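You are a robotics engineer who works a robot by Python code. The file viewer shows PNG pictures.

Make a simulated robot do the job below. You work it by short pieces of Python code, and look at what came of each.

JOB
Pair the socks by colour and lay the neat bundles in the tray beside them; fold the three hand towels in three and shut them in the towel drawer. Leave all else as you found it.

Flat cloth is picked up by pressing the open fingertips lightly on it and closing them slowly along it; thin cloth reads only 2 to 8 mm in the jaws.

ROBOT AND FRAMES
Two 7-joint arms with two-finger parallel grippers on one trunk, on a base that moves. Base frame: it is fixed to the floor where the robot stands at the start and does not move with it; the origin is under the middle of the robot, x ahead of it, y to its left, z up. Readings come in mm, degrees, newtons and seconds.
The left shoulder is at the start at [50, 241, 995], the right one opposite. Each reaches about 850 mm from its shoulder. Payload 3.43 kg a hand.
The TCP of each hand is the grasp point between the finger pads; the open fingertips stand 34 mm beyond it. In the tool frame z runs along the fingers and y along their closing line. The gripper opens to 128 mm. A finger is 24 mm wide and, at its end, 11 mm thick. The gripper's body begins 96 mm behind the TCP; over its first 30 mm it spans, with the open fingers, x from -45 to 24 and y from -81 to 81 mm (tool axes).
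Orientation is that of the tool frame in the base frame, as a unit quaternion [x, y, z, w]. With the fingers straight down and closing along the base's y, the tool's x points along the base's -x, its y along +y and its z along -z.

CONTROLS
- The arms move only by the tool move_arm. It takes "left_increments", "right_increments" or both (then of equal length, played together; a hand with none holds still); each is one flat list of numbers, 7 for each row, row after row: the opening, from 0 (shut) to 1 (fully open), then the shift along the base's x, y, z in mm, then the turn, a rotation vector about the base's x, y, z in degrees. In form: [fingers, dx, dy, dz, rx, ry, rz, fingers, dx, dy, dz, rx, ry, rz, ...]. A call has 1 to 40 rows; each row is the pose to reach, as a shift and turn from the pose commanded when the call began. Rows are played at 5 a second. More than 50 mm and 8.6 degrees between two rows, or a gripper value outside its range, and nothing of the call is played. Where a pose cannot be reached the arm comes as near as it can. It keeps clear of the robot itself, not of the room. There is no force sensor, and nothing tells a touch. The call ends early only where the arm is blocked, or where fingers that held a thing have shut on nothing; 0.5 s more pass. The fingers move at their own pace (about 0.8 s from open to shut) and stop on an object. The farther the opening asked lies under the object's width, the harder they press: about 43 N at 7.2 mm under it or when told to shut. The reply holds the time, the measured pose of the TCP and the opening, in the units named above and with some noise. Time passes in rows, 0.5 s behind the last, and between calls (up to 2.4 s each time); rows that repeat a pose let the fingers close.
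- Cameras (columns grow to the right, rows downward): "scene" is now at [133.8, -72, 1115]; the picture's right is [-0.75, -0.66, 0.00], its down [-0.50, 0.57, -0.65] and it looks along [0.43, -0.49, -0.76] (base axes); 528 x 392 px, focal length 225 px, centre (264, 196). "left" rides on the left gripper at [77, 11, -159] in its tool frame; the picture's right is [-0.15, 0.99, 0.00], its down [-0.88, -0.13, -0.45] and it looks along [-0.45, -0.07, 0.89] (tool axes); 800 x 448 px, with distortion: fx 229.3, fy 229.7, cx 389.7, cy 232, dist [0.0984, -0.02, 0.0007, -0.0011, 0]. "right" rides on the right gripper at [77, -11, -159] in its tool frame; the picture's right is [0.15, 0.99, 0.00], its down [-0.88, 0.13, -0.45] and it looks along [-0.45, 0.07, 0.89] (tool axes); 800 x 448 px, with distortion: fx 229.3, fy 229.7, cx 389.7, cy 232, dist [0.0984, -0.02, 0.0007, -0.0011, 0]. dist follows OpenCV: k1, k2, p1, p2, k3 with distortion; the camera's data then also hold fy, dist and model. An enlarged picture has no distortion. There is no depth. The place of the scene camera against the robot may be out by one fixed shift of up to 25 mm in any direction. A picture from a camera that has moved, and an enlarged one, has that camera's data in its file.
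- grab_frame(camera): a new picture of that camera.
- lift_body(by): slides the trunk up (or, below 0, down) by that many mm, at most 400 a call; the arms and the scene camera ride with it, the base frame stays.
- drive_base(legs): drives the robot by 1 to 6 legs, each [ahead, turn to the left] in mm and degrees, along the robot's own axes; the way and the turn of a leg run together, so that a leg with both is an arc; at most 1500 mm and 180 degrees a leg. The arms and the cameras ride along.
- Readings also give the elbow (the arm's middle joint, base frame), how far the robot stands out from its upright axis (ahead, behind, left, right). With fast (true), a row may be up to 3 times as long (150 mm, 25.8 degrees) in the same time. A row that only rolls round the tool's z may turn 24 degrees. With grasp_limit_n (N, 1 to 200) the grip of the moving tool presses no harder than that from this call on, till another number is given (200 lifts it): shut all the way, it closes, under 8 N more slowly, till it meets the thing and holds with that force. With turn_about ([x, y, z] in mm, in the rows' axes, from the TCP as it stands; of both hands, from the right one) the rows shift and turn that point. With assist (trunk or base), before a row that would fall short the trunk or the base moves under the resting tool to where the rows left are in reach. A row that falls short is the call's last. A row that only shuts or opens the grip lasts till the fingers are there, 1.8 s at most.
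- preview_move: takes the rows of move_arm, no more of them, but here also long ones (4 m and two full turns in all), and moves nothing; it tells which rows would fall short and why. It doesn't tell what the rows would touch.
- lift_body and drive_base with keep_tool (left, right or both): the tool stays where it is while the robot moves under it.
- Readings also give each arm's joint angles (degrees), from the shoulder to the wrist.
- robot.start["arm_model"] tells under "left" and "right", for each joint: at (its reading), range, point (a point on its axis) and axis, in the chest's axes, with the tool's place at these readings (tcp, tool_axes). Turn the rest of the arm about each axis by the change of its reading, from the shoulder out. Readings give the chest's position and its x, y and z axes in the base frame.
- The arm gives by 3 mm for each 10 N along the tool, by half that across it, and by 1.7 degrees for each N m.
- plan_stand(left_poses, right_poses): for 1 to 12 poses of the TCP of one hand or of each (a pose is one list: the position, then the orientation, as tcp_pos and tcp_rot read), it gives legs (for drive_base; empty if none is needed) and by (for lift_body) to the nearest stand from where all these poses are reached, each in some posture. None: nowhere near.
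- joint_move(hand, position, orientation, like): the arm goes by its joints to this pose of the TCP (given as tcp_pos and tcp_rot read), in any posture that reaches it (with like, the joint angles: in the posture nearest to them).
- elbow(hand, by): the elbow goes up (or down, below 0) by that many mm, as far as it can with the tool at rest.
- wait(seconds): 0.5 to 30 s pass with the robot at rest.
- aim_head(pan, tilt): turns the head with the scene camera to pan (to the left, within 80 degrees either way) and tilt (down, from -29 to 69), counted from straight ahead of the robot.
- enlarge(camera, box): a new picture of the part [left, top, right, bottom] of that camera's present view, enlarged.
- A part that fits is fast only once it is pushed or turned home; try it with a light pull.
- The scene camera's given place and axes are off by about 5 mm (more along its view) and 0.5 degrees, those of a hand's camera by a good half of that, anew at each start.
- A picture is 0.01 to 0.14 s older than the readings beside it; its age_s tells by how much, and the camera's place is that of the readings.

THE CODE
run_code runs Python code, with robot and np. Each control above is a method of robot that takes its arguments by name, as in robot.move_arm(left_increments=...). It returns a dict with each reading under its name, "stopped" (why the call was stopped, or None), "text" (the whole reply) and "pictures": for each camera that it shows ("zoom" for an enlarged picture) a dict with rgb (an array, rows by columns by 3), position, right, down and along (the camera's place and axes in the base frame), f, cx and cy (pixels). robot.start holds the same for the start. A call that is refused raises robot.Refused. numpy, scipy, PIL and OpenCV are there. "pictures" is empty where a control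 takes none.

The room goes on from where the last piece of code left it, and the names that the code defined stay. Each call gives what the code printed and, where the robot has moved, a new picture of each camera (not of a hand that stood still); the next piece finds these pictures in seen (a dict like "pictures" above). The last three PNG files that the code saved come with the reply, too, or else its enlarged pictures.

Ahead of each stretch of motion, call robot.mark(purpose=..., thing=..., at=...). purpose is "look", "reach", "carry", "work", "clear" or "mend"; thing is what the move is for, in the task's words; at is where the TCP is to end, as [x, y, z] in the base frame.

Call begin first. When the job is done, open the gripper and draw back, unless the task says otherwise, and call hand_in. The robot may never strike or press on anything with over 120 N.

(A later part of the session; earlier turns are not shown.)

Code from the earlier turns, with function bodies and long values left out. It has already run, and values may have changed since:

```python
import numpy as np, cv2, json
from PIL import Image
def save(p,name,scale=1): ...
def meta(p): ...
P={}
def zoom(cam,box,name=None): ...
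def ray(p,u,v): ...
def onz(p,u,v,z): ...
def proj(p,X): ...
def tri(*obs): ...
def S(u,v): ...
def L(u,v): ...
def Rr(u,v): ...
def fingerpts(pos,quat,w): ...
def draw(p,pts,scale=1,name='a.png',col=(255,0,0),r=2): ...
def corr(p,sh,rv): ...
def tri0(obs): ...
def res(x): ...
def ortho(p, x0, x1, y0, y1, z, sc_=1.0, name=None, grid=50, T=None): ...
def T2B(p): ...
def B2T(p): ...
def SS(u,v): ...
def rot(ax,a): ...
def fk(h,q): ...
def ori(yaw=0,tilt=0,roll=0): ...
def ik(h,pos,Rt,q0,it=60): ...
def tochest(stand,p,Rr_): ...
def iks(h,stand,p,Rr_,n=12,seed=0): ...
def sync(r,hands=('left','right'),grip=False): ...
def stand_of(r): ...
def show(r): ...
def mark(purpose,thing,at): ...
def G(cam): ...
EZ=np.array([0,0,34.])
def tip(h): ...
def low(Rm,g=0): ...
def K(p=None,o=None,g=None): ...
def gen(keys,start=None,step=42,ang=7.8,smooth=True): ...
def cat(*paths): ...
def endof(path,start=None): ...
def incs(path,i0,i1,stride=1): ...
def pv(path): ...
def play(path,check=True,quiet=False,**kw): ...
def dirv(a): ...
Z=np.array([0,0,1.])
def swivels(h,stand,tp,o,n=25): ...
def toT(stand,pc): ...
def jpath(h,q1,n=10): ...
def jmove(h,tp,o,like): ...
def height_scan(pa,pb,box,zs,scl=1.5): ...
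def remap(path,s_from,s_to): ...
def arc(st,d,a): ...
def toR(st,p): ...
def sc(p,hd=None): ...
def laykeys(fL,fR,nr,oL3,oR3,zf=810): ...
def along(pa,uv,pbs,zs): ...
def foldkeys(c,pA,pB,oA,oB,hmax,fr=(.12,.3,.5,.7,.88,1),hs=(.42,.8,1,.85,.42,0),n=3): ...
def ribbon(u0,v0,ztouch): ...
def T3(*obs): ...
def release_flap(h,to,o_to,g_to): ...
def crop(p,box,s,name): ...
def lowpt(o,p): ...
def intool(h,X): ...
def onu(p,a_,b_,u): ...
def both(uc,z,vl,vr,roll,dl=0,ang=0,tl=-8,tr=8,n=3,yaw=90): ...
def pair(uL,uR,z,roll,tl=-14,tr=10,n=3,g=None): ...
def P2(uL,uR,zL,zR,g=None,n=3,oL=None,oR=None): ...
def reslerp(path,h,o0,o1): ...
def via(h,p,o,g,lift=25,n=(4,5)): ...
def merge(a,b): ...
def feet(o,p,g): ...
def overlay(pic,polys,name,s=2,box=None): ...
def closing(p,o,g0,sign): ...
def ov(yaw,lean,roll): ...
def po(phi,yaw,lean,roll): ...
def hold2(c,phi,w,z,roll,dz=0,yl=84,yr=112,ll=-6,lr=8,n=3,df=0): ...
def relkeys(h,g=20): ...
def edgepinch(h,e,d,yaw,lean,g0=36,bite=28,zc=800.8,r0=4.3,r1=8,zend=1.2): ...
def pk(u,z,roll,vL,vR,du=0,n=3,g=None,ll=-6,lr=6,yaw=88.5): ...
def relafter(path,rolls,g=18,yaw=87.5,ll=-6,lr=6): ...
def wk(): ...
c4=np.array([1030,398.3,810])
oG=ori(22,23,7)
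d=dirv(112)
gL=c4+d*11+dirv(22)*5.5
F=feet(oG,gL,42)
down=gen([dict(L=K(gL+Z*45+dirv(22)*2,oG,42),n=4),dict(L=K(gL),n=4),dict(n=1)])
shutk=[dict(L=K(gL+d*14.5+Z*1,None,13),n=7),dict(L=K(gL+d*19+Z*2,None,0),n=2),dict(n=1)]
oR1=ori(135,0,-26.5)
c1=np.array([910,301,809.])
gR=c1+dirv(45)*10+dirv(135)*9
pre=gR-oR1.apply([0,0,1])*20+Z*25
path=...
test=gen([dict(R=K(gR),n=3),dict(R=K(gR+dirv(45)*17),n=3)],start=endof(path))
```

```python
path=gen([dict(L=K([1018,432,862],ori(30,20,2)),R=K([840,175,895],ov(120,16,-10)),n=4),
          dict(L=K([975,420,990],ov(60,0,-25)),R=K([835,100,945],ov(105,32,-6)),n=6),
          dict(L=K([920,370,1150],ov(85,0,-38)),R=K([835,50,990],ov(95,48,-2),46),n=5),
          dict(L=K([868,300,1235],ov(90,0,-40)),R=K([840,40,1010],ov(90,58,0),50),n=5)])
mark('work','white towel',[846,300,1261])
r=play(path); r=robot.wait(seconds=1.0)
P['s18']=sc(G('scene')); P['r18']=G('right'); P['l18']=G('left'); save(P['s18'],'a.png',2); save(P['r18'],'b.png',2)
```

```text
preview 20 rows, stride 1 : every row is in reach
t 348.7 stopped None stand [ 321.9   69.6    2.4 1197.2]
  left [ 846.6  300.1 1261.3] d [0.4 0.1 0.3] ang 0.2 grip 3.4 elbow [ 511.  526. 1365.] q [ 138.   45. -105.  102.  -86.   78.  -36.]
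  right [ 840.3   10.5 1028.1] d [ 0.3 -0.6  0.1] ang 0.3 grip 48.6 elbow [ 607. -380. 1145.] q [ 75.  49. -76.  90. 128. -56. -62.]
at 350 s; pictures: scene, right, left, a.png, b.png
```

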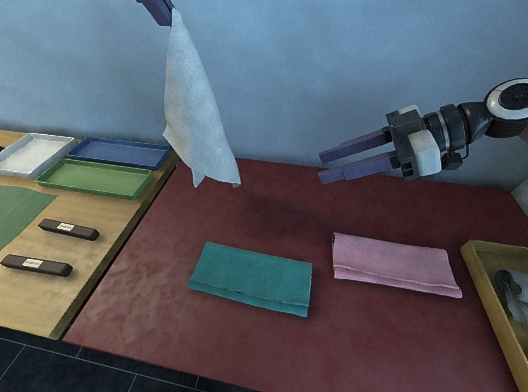

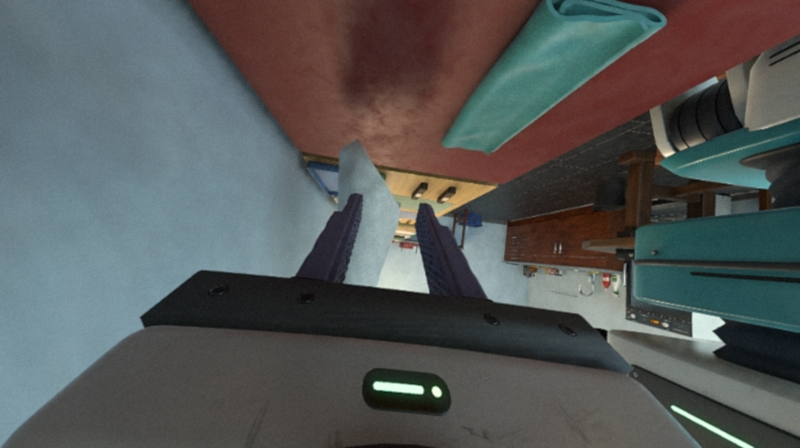

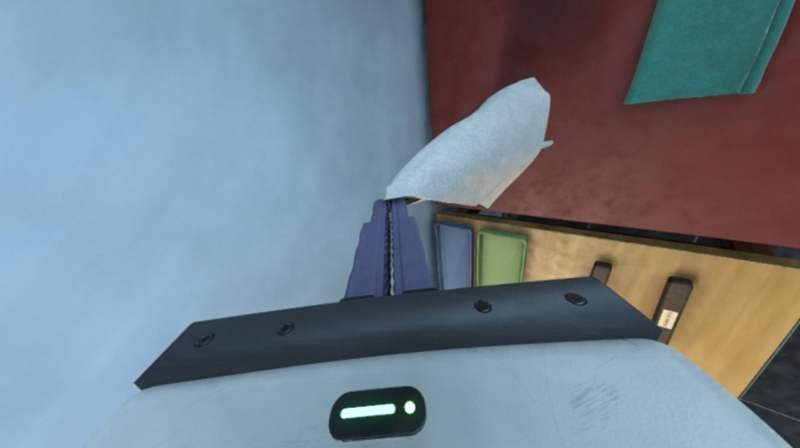

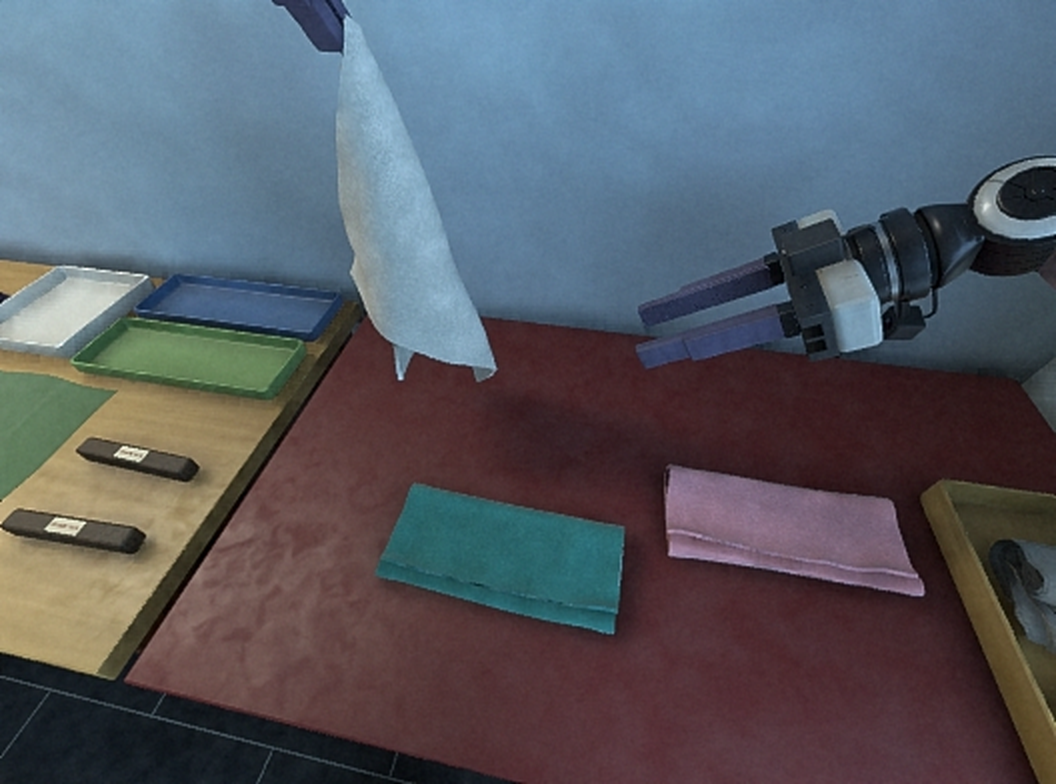

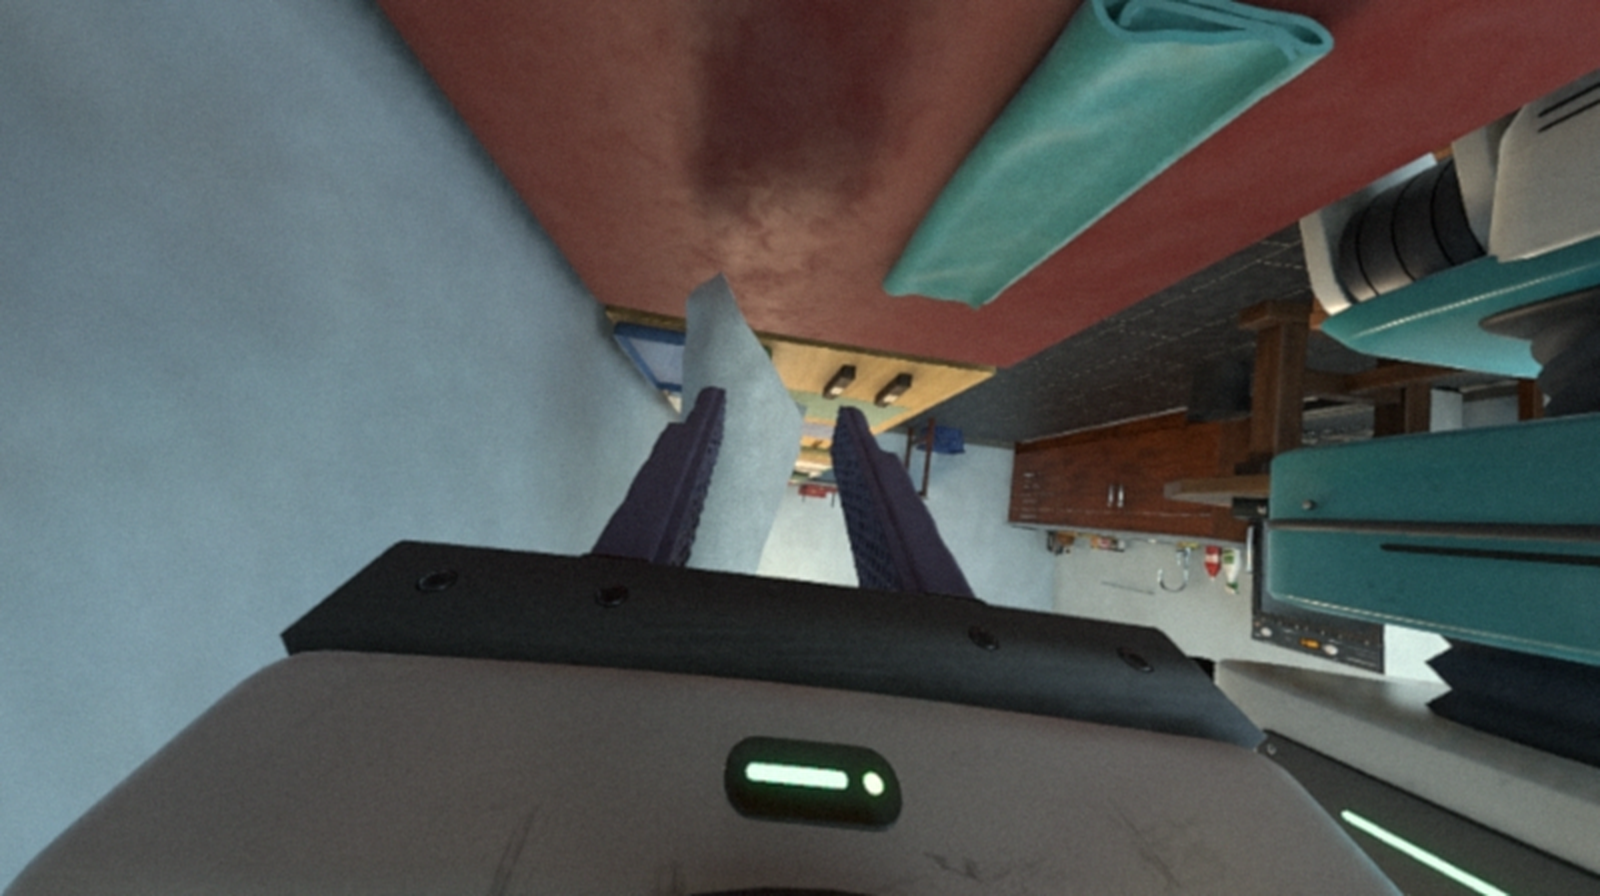

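```python
P['zs']=sc(zoom('scene',[100,0,350,200])); save(P['zs'],'a.png',2)
P['zl']=zoom('left',[370,60,580,225]); save(P['zl'],'b.png',2)
P['zr']=zoom('right',[300,125,460,290]); save(P['zr'],'c.png',2)
```

```text
at 353 s; pictures: a.png, b.png, c.png
```

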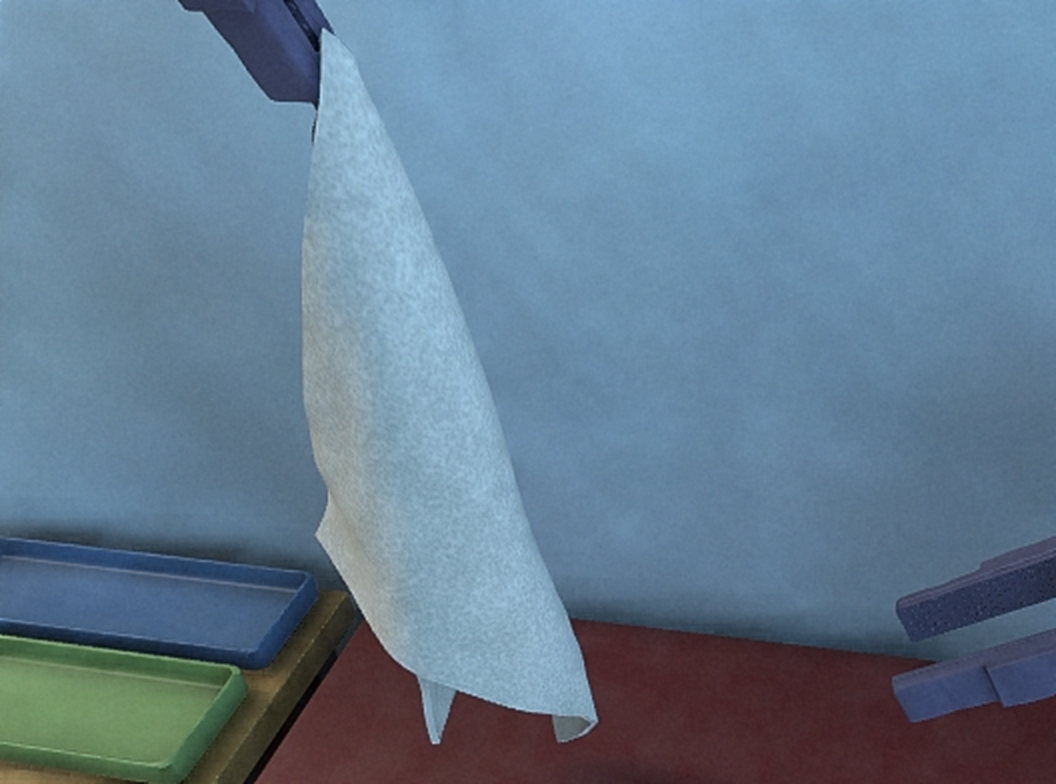

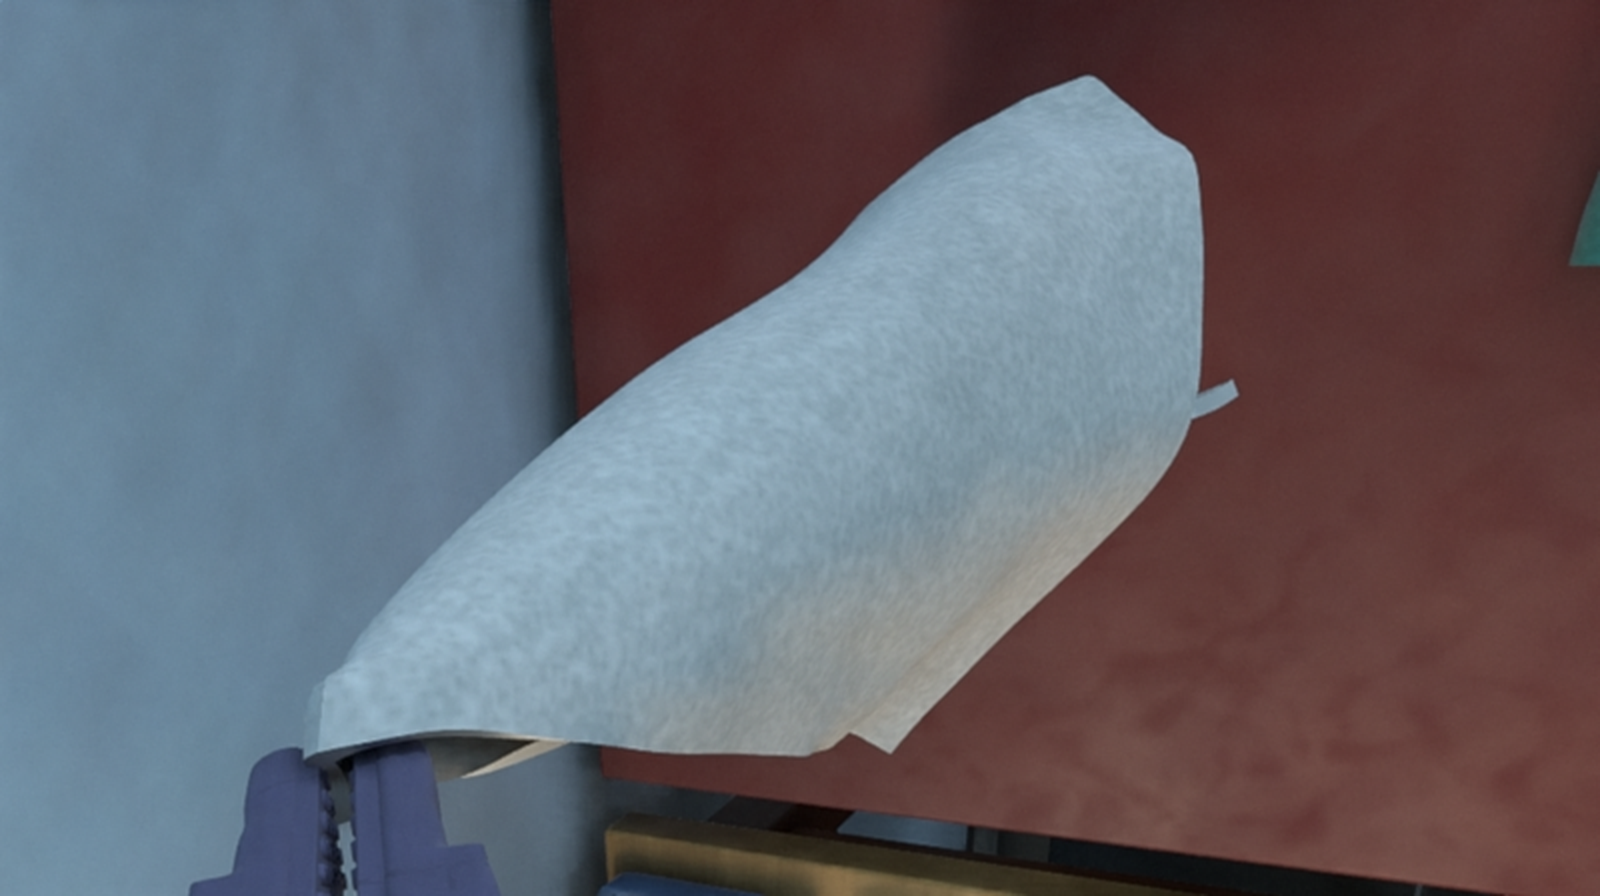

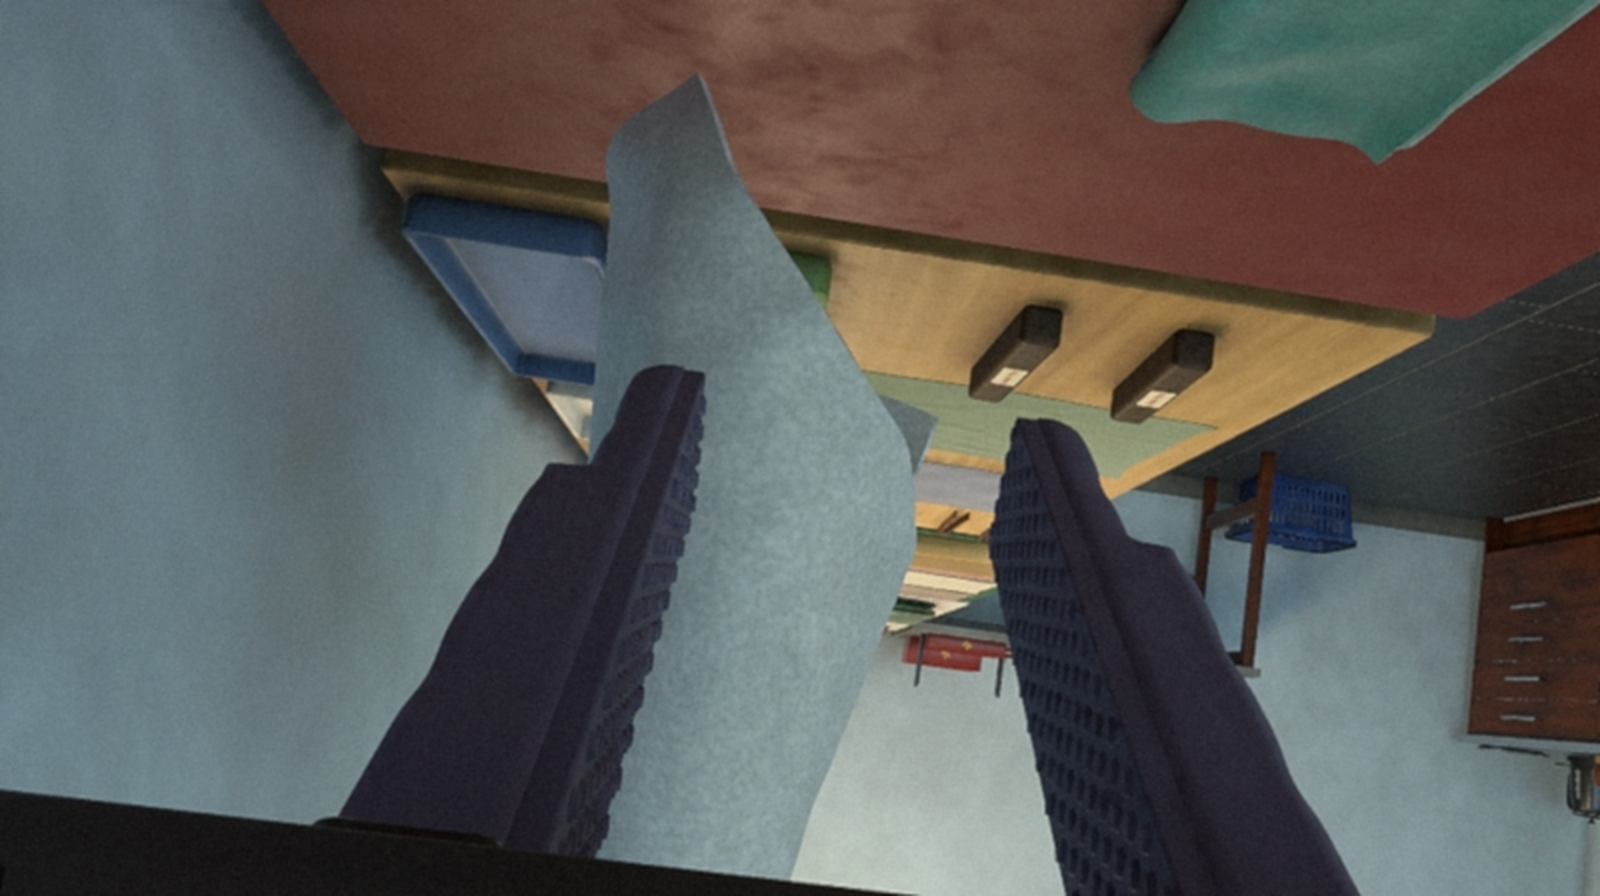

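```python
zs,zl,zr=P['zs'],P['zl'],P['zr']
print('c1',T3((zs,158,267.5),(zl,445.5,376)))
print('c3',T3((zs,218,371),(zl,618,194),(zr,467.5,209)))
print('c2',T3((zs,298,361),(zr,349,37.5),(zl,545,38)))
print('kink',T3((zs,164,248),(zl,425,366)))
print('short bulge',T3((zs,158,232),(zl,405,377)))
print('long edge',T3((zs,205,335),(zl,595,212)))
print(tip('left'))
```

```text
c1 (array([ 852.7,  358.9, 1037.3]), [0.2, 0.2])
c3 (array([798.6, 287.4, 944.6]), [2.1, 2.2, 0.2])
c2 (array([879.8, 212.3, 874.1]), [16.7, 14.6, 21.5])
kink (array([ 854.8,  345.1, 1061.1]), [0.2, 0.2])
short bulge (array([ 857.9,  346.4, 1077.4]), [0.9, 0.9])
long edge (array([ 798.1,  287.8, 1000.1]), [3.2, 3.2])
[ 868.  300. 1235.]
at 353 s; pictures: none, as the robot has not moved
```

```python
path=gen([dict(L=K([860,297,1222],ov(150,0,-28)),R=K([820,70,1022],ori(78,60,0)),n=8),
          dict(L=K([852,293,1208],ov(210,0,-14)),R=K([800,105,1032],ori(65,61,0)),n=8),
          dict(L=K([848,290,1200],ov(270,0,-4)),R=K([785,135,1040],ori(54,62,0),44),n=8)])
mark('work','white towel',[846,290,1234])
r=play(path)
P['s18']=sc(G('scene')); save(P['s18'],'a.png',2)
```

```text
preview 24 rows, stride 1 : left hand would fall short: row 24 (row 24: joint 6, 7 at its end (1 is at the shoulder); short by 1.0 mm and 57.0 degrees; another posture of the arm reaches the last pose; with assist the robot looks for a place from which the rows are in reach)
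Traceback (most recent call last):
  File "code144", line 5, in <module>
    r=play(path)
  File "code15", line 55, in play
    if check and not pv(path): raise RuntimeError('preview failed')
                               ^^^^^^^^^^^^^^^^^^^^^^^^^^^^^^^^^^^^
RuntimeError: preview failed
at 354 s; pictures: scene
```

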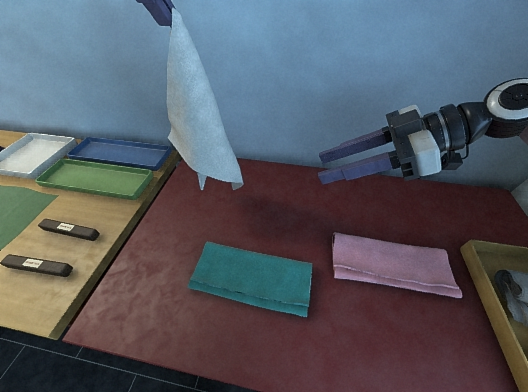

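```python
path=gen([dict(L=K([862,297,1220],ov(148,0,-30)),R=K([820,70,1022],ori(78,60,0)),n=8),
          dict(L=K([857,293,1205],ov(206,0,-22)),R=K([800,105,1030],ori(65,61,0)),n=8),
          dict(L=K([852,290,1192],ov(264,0,-16)),R=K([785,135,1035],ori(54,62,0),44),n=8)])
r=play(path)
P['s18']=sc(G('scene')); save(P['s18'],'a.png',2)
```

```text
preview 24 rows, stride 1 : every row is in reach
t 360.4 stopped None stand [ 321.9   69.6    2.4 1197.3]
  left [ 843.8  290.4 1224.5] d [ 1.2  0.4 -0.2] ang 0.3 grip 3.2 elbow [ 542.  467. 1397.] q [ 139.   32. -118.   81.  -61.   86.  123.]
  right [ 767.7  110.9 1051.3] d [0.4 0.2 0.3] ang 0.1 grip 45.6 elbow [ 626. -357. 1140.] q [ 76.  43. -83. 132.  35. -48.  53.]
at 361 s; pictures: scene, right, left, a.png
```

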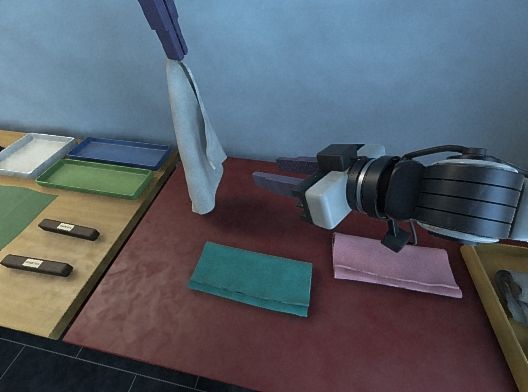

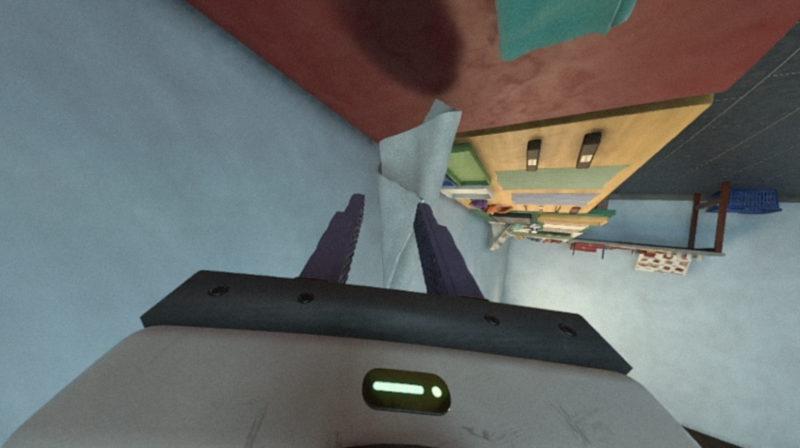

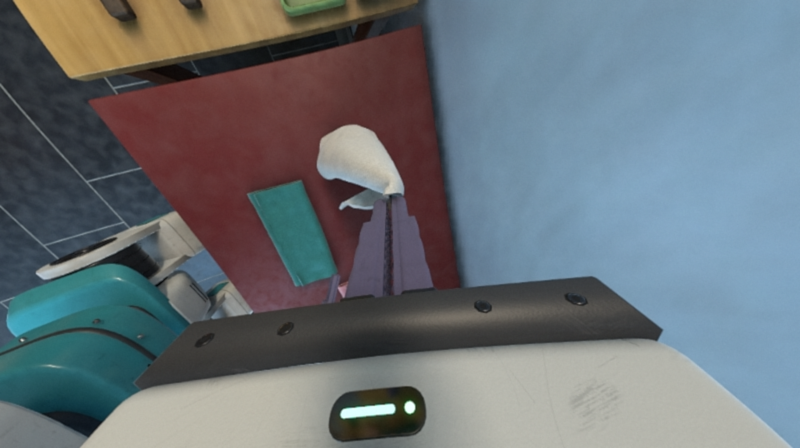

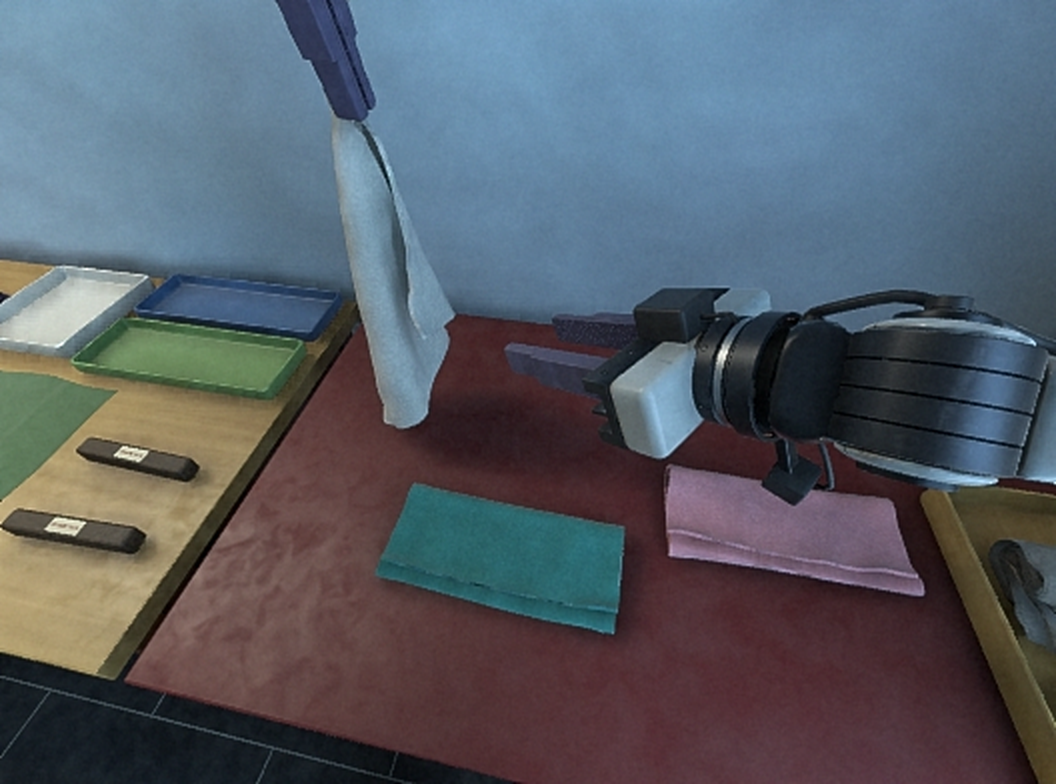

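```python
P['zs']=sc(zoom('scene',[140,90,300,220])); save(P['zs'],'a.png',2)
P['zl']=zoom('left',[300,115,440,230]); save(P['zl'],'b.png',2)
P['zr']=zoom('right',[330,90,500,290]); save(P['zr'],'c.png',2)
```

```text
at 364 s; pictures: a.png, b.png, c.png
```

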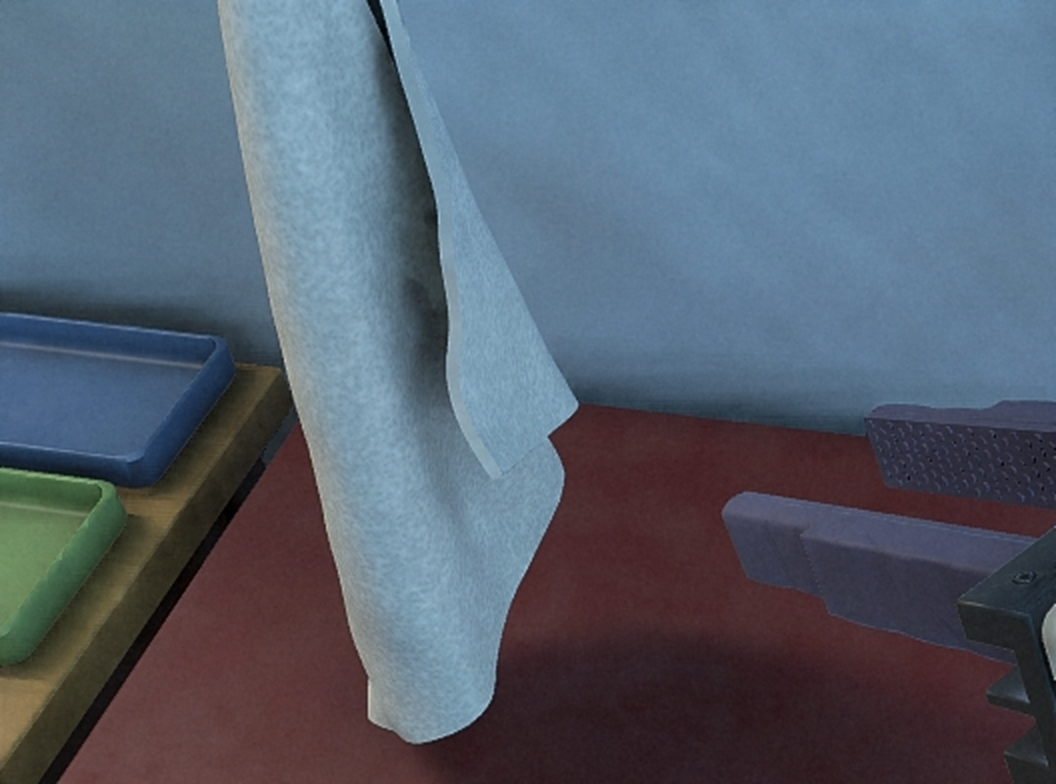

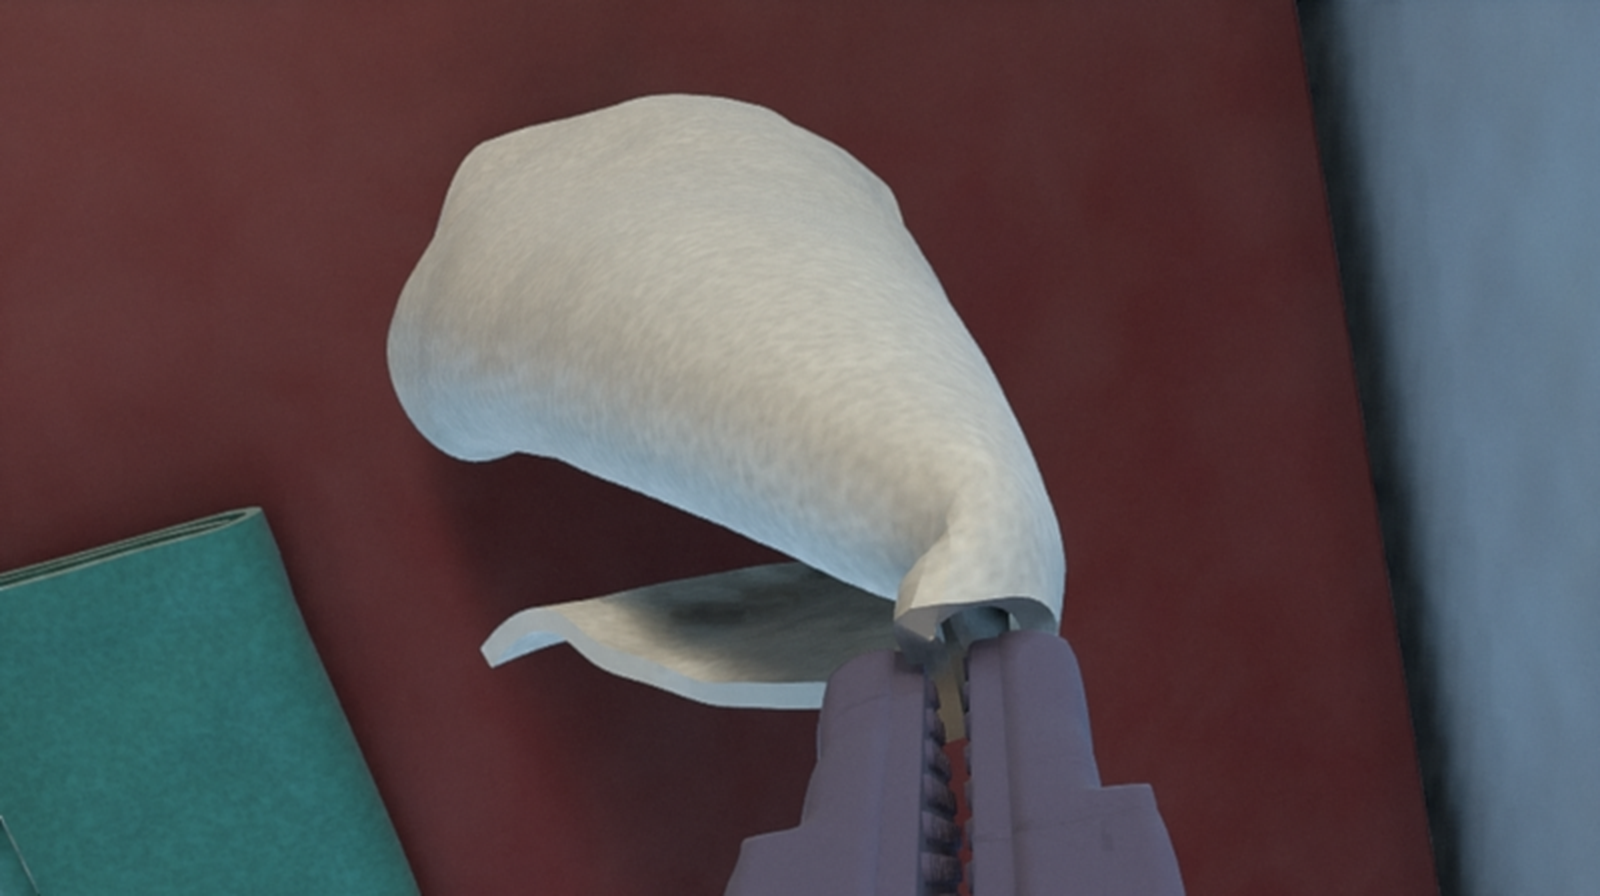

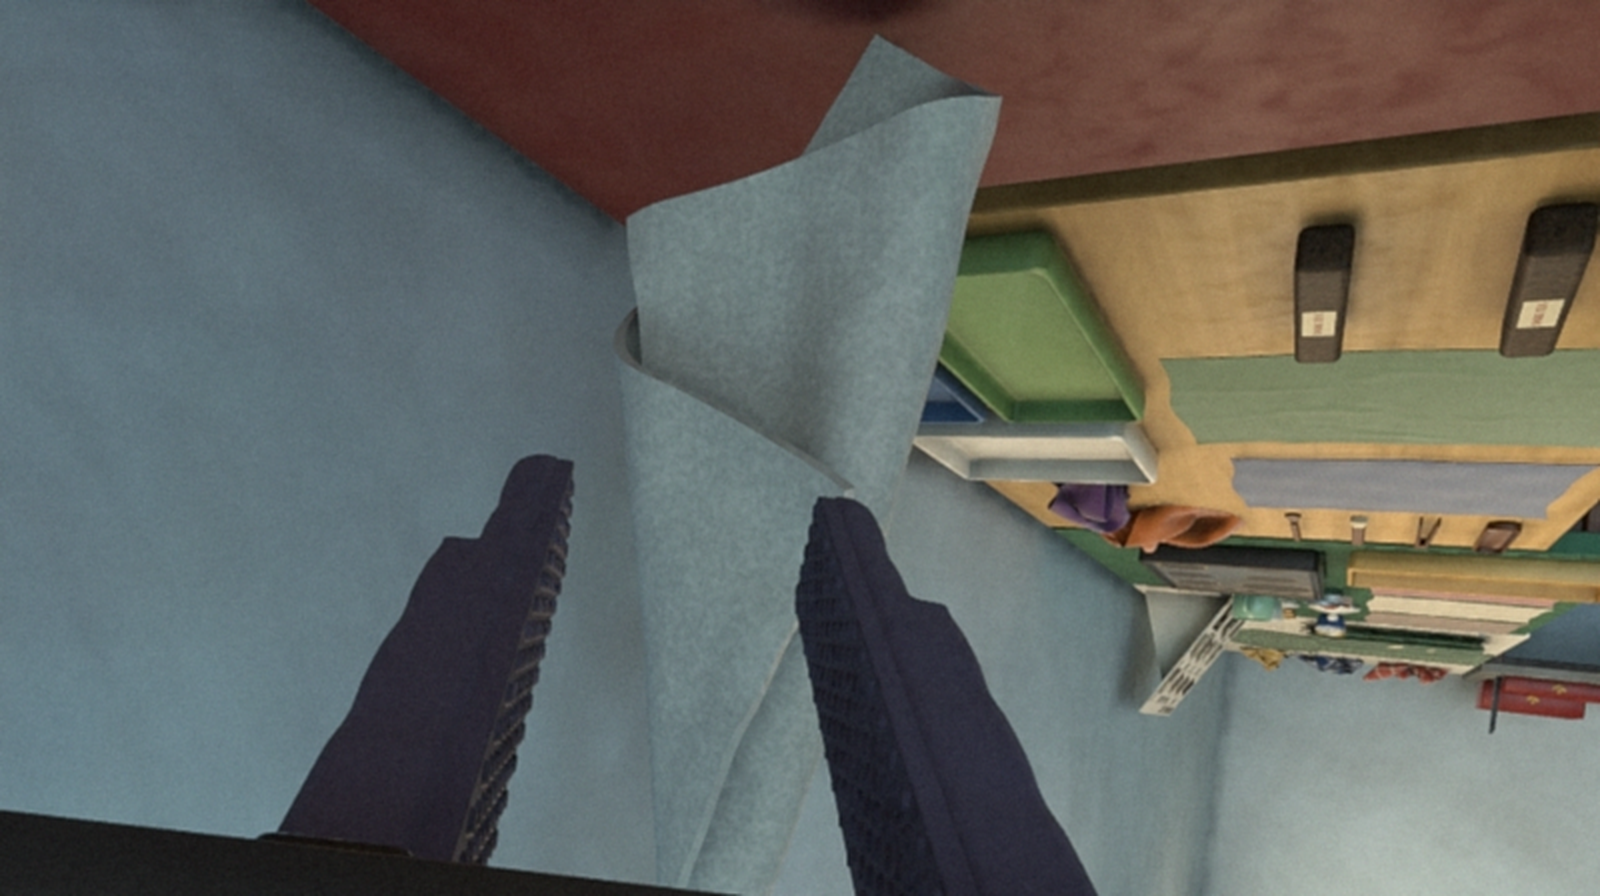

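```python
zs,zl,zr=P['zs'],P['zl'],P['zr']
print('c1',T3((zs,248,237),(zl,243,328),(zr,425,244)))
def edge_pts(pa,uv,pb,curve):
    "point on the polyline 'curve' of picture pb that best meets the ray of uv in pa"
    c=np.array(curve,float)/2; best=None
    for i in range(len(c)-1):
        for t in np.linspace(0,1,30):
            q=c[i]*(1-t)+c[i+1]*t; X,e=T3((pa,uv[0]/2,uv[1]/2),(pb,q[0],q[1]))
            if best is None or max(e)<best[1]: best=(X,max(e),q*2)
    return best
short_l=[(486,656),(530,622),(570,628),(610,662),(710,695),(822,696)]
for uv in [(475,440),(455,385),(452,320),(445,240)]: print('short',uv,edge_pts(zs,uv,zl,short_l))
long_r=[(850,488),(740,420),(640,370),(622,345)]
for uv in [(520,457),(550,436),(576,408)]: print('long',uv,edge_pts(zs,uv,zr,long_r))
for uv in [(520,452),(680,505),(800,560)]: print('body',uv,[B2T(onz(zl,uv[0]/2,uv[1]/2,z)).round() for z in (960,1000,1040)])
```

```text
c1 (array([ 805.6,  259.6, 1000.4]), [8.2, 11.1, 3.6])
short (475, 440) (array([ 820.2,  263.1, 1005.7]), 0.0, array([597.6, 651.4]))
short (455, 385) (array([ 821.7,  266.4, 1027.7]), 0.1, array([608.6, 660.8]))
short (452, 320) (array([ 829.2,  266. , 1048.4]), 0.1, array([658.3, 677.9]))
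short (445, 240) (array([ 837.8,  266.5, 1072.5]), 0.1, array([721.6, 695.1]))
long (520, 457) (array([831.6, 253.2, 989.9]), 0.1, array([781.7, 445.8]))
long (550, 436) (array([860.5, 253.3, 976.1]), 0.1, array([709. , 404.5]))
long (576, 408) (array([901. , 258.3, 956.2]), 0.5, array([628.2, 353.6]))
body (520, 452) [array([820., 299., 960.]), array([ 820.,  305., 1000.]), array([ 820.,  311., 1040.])]
body (680, 505) [array([849., 277., 960.]), array([ 847.,  285., 1000.]), array([ 844.,  293., 1040.])]
body (800, 560) [array([872., 256., 960.]), array([ 867.,  266., 1000.]), array([ 862.,  276., 1040.])]
at 364 s; pictures: none, as the robot has not moved
```

```python
ims=[]
for i in range(6):
    z=zoom('left',[300,115,440,230]); ims.append(np.asarray(z['rgb']).astype(np.uint8)[250:400,200:480])
Image.fromarray(np.vstack([np.hstack(ims[:3]),np.hstack(ims[3:])])).save('a.png')
P['zs']=sc(zoom('scene',[140,90,300,220])); P['zl']=zoom('left',[300,115,440,230]); P['zr']=zoom('right',[330,90,500,290])
save(P['zs'],'b.png',2); save(P['zr'],'c.png',2)
```

```text
at 364 s; pictures: a.png, b.png, c.png
```

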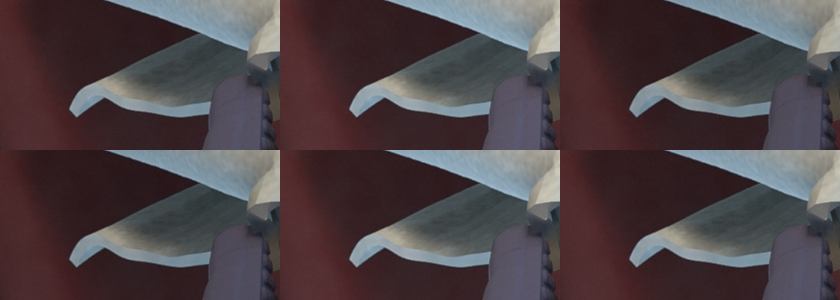

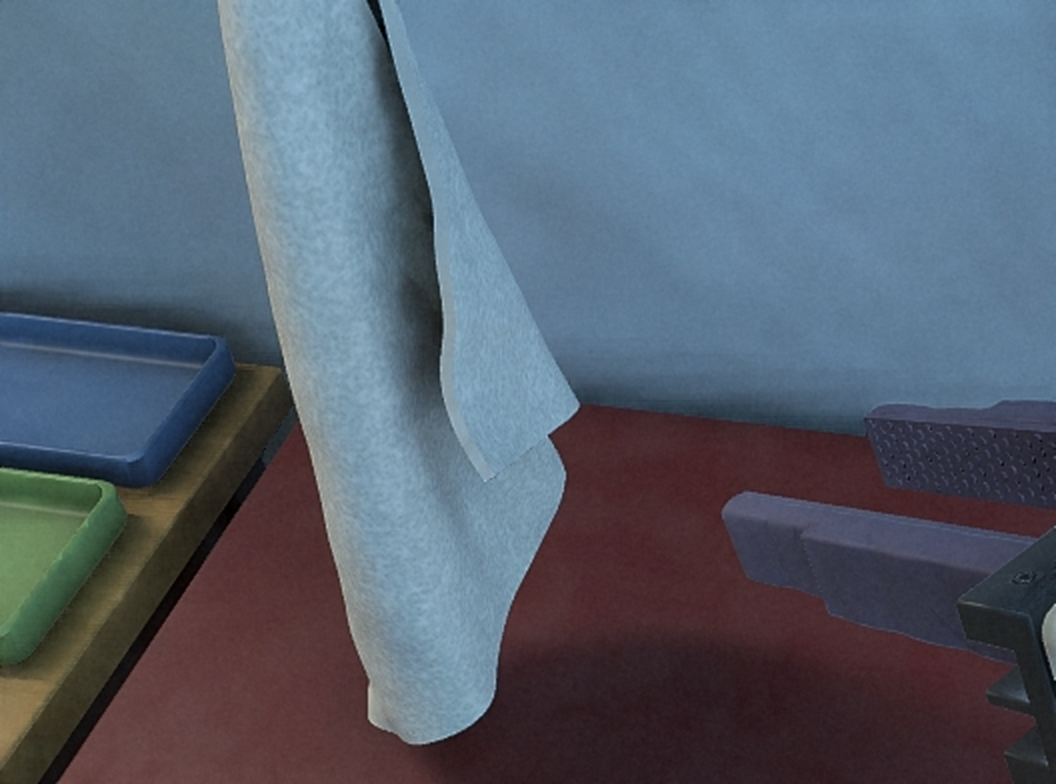

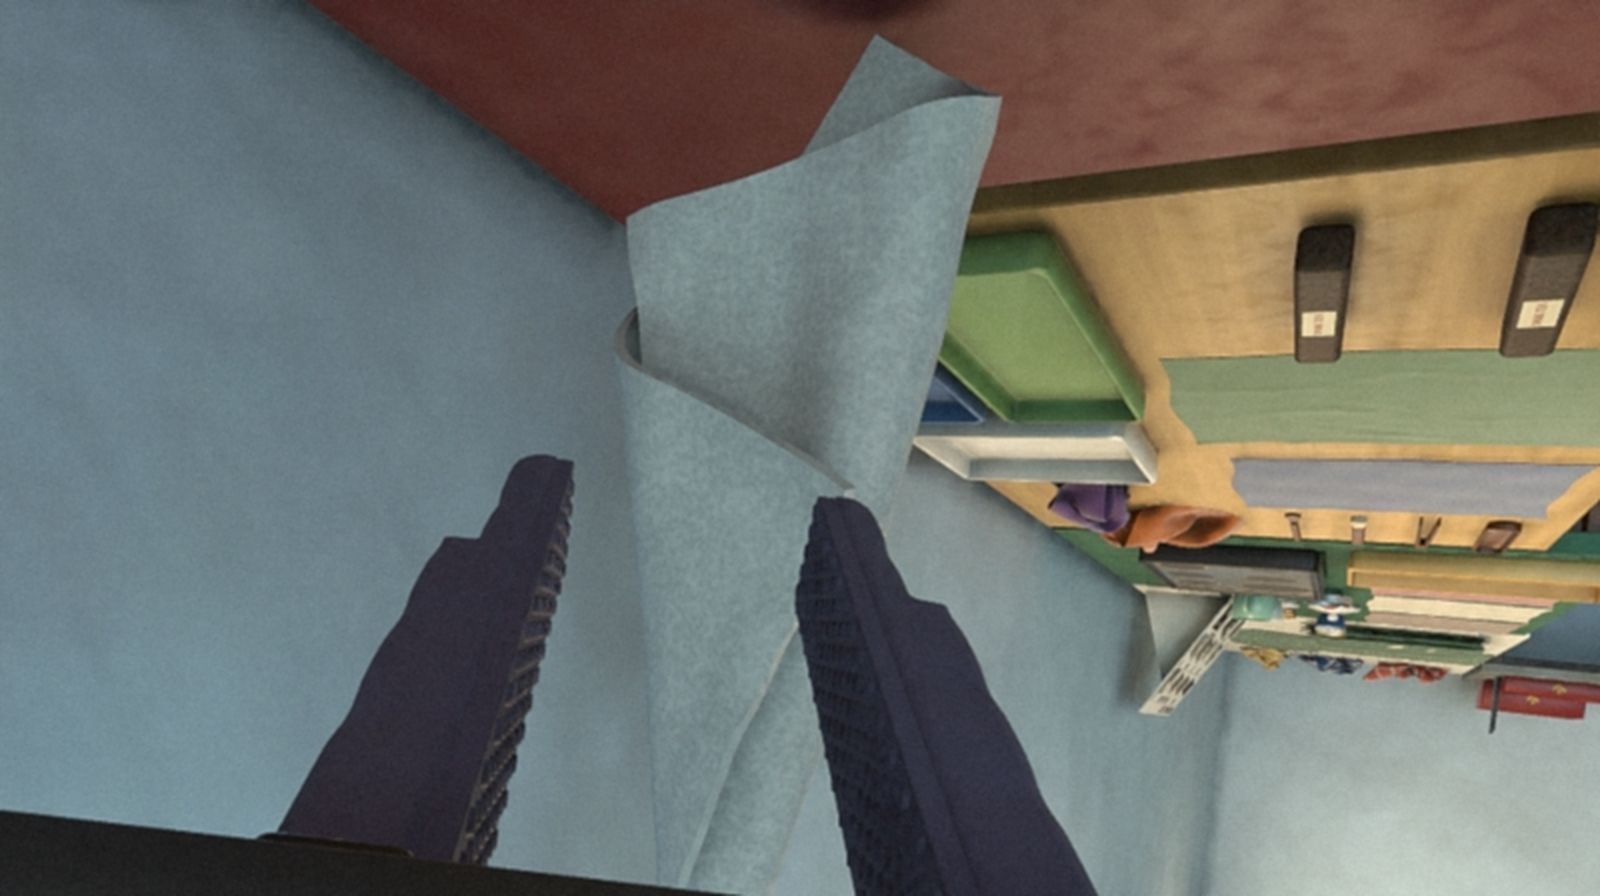

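```python
print('c1',T3((P['zs'],243.5,238),(P['zl'],243,328),(P['zr'],425,244)))
robot.wait(seconds=1.5)
P['zs']=sc(zoom('scene',[140,90,300,220])); P['zl']=zoom('left',[300,115,440,230]); P['zr']=zoom('right',[330,90,500,290])
save(P['zs'],'a.png',2); save(P['zl'],'b.png',2); save(P['zr'],'c.png',2)
```

```text
c1 (array([ 805.4,  260.9, 1000.4]), [6.3, 10.0, 4.3])
at 366 s; pictures: scene, a.png, b.png, c.png
```

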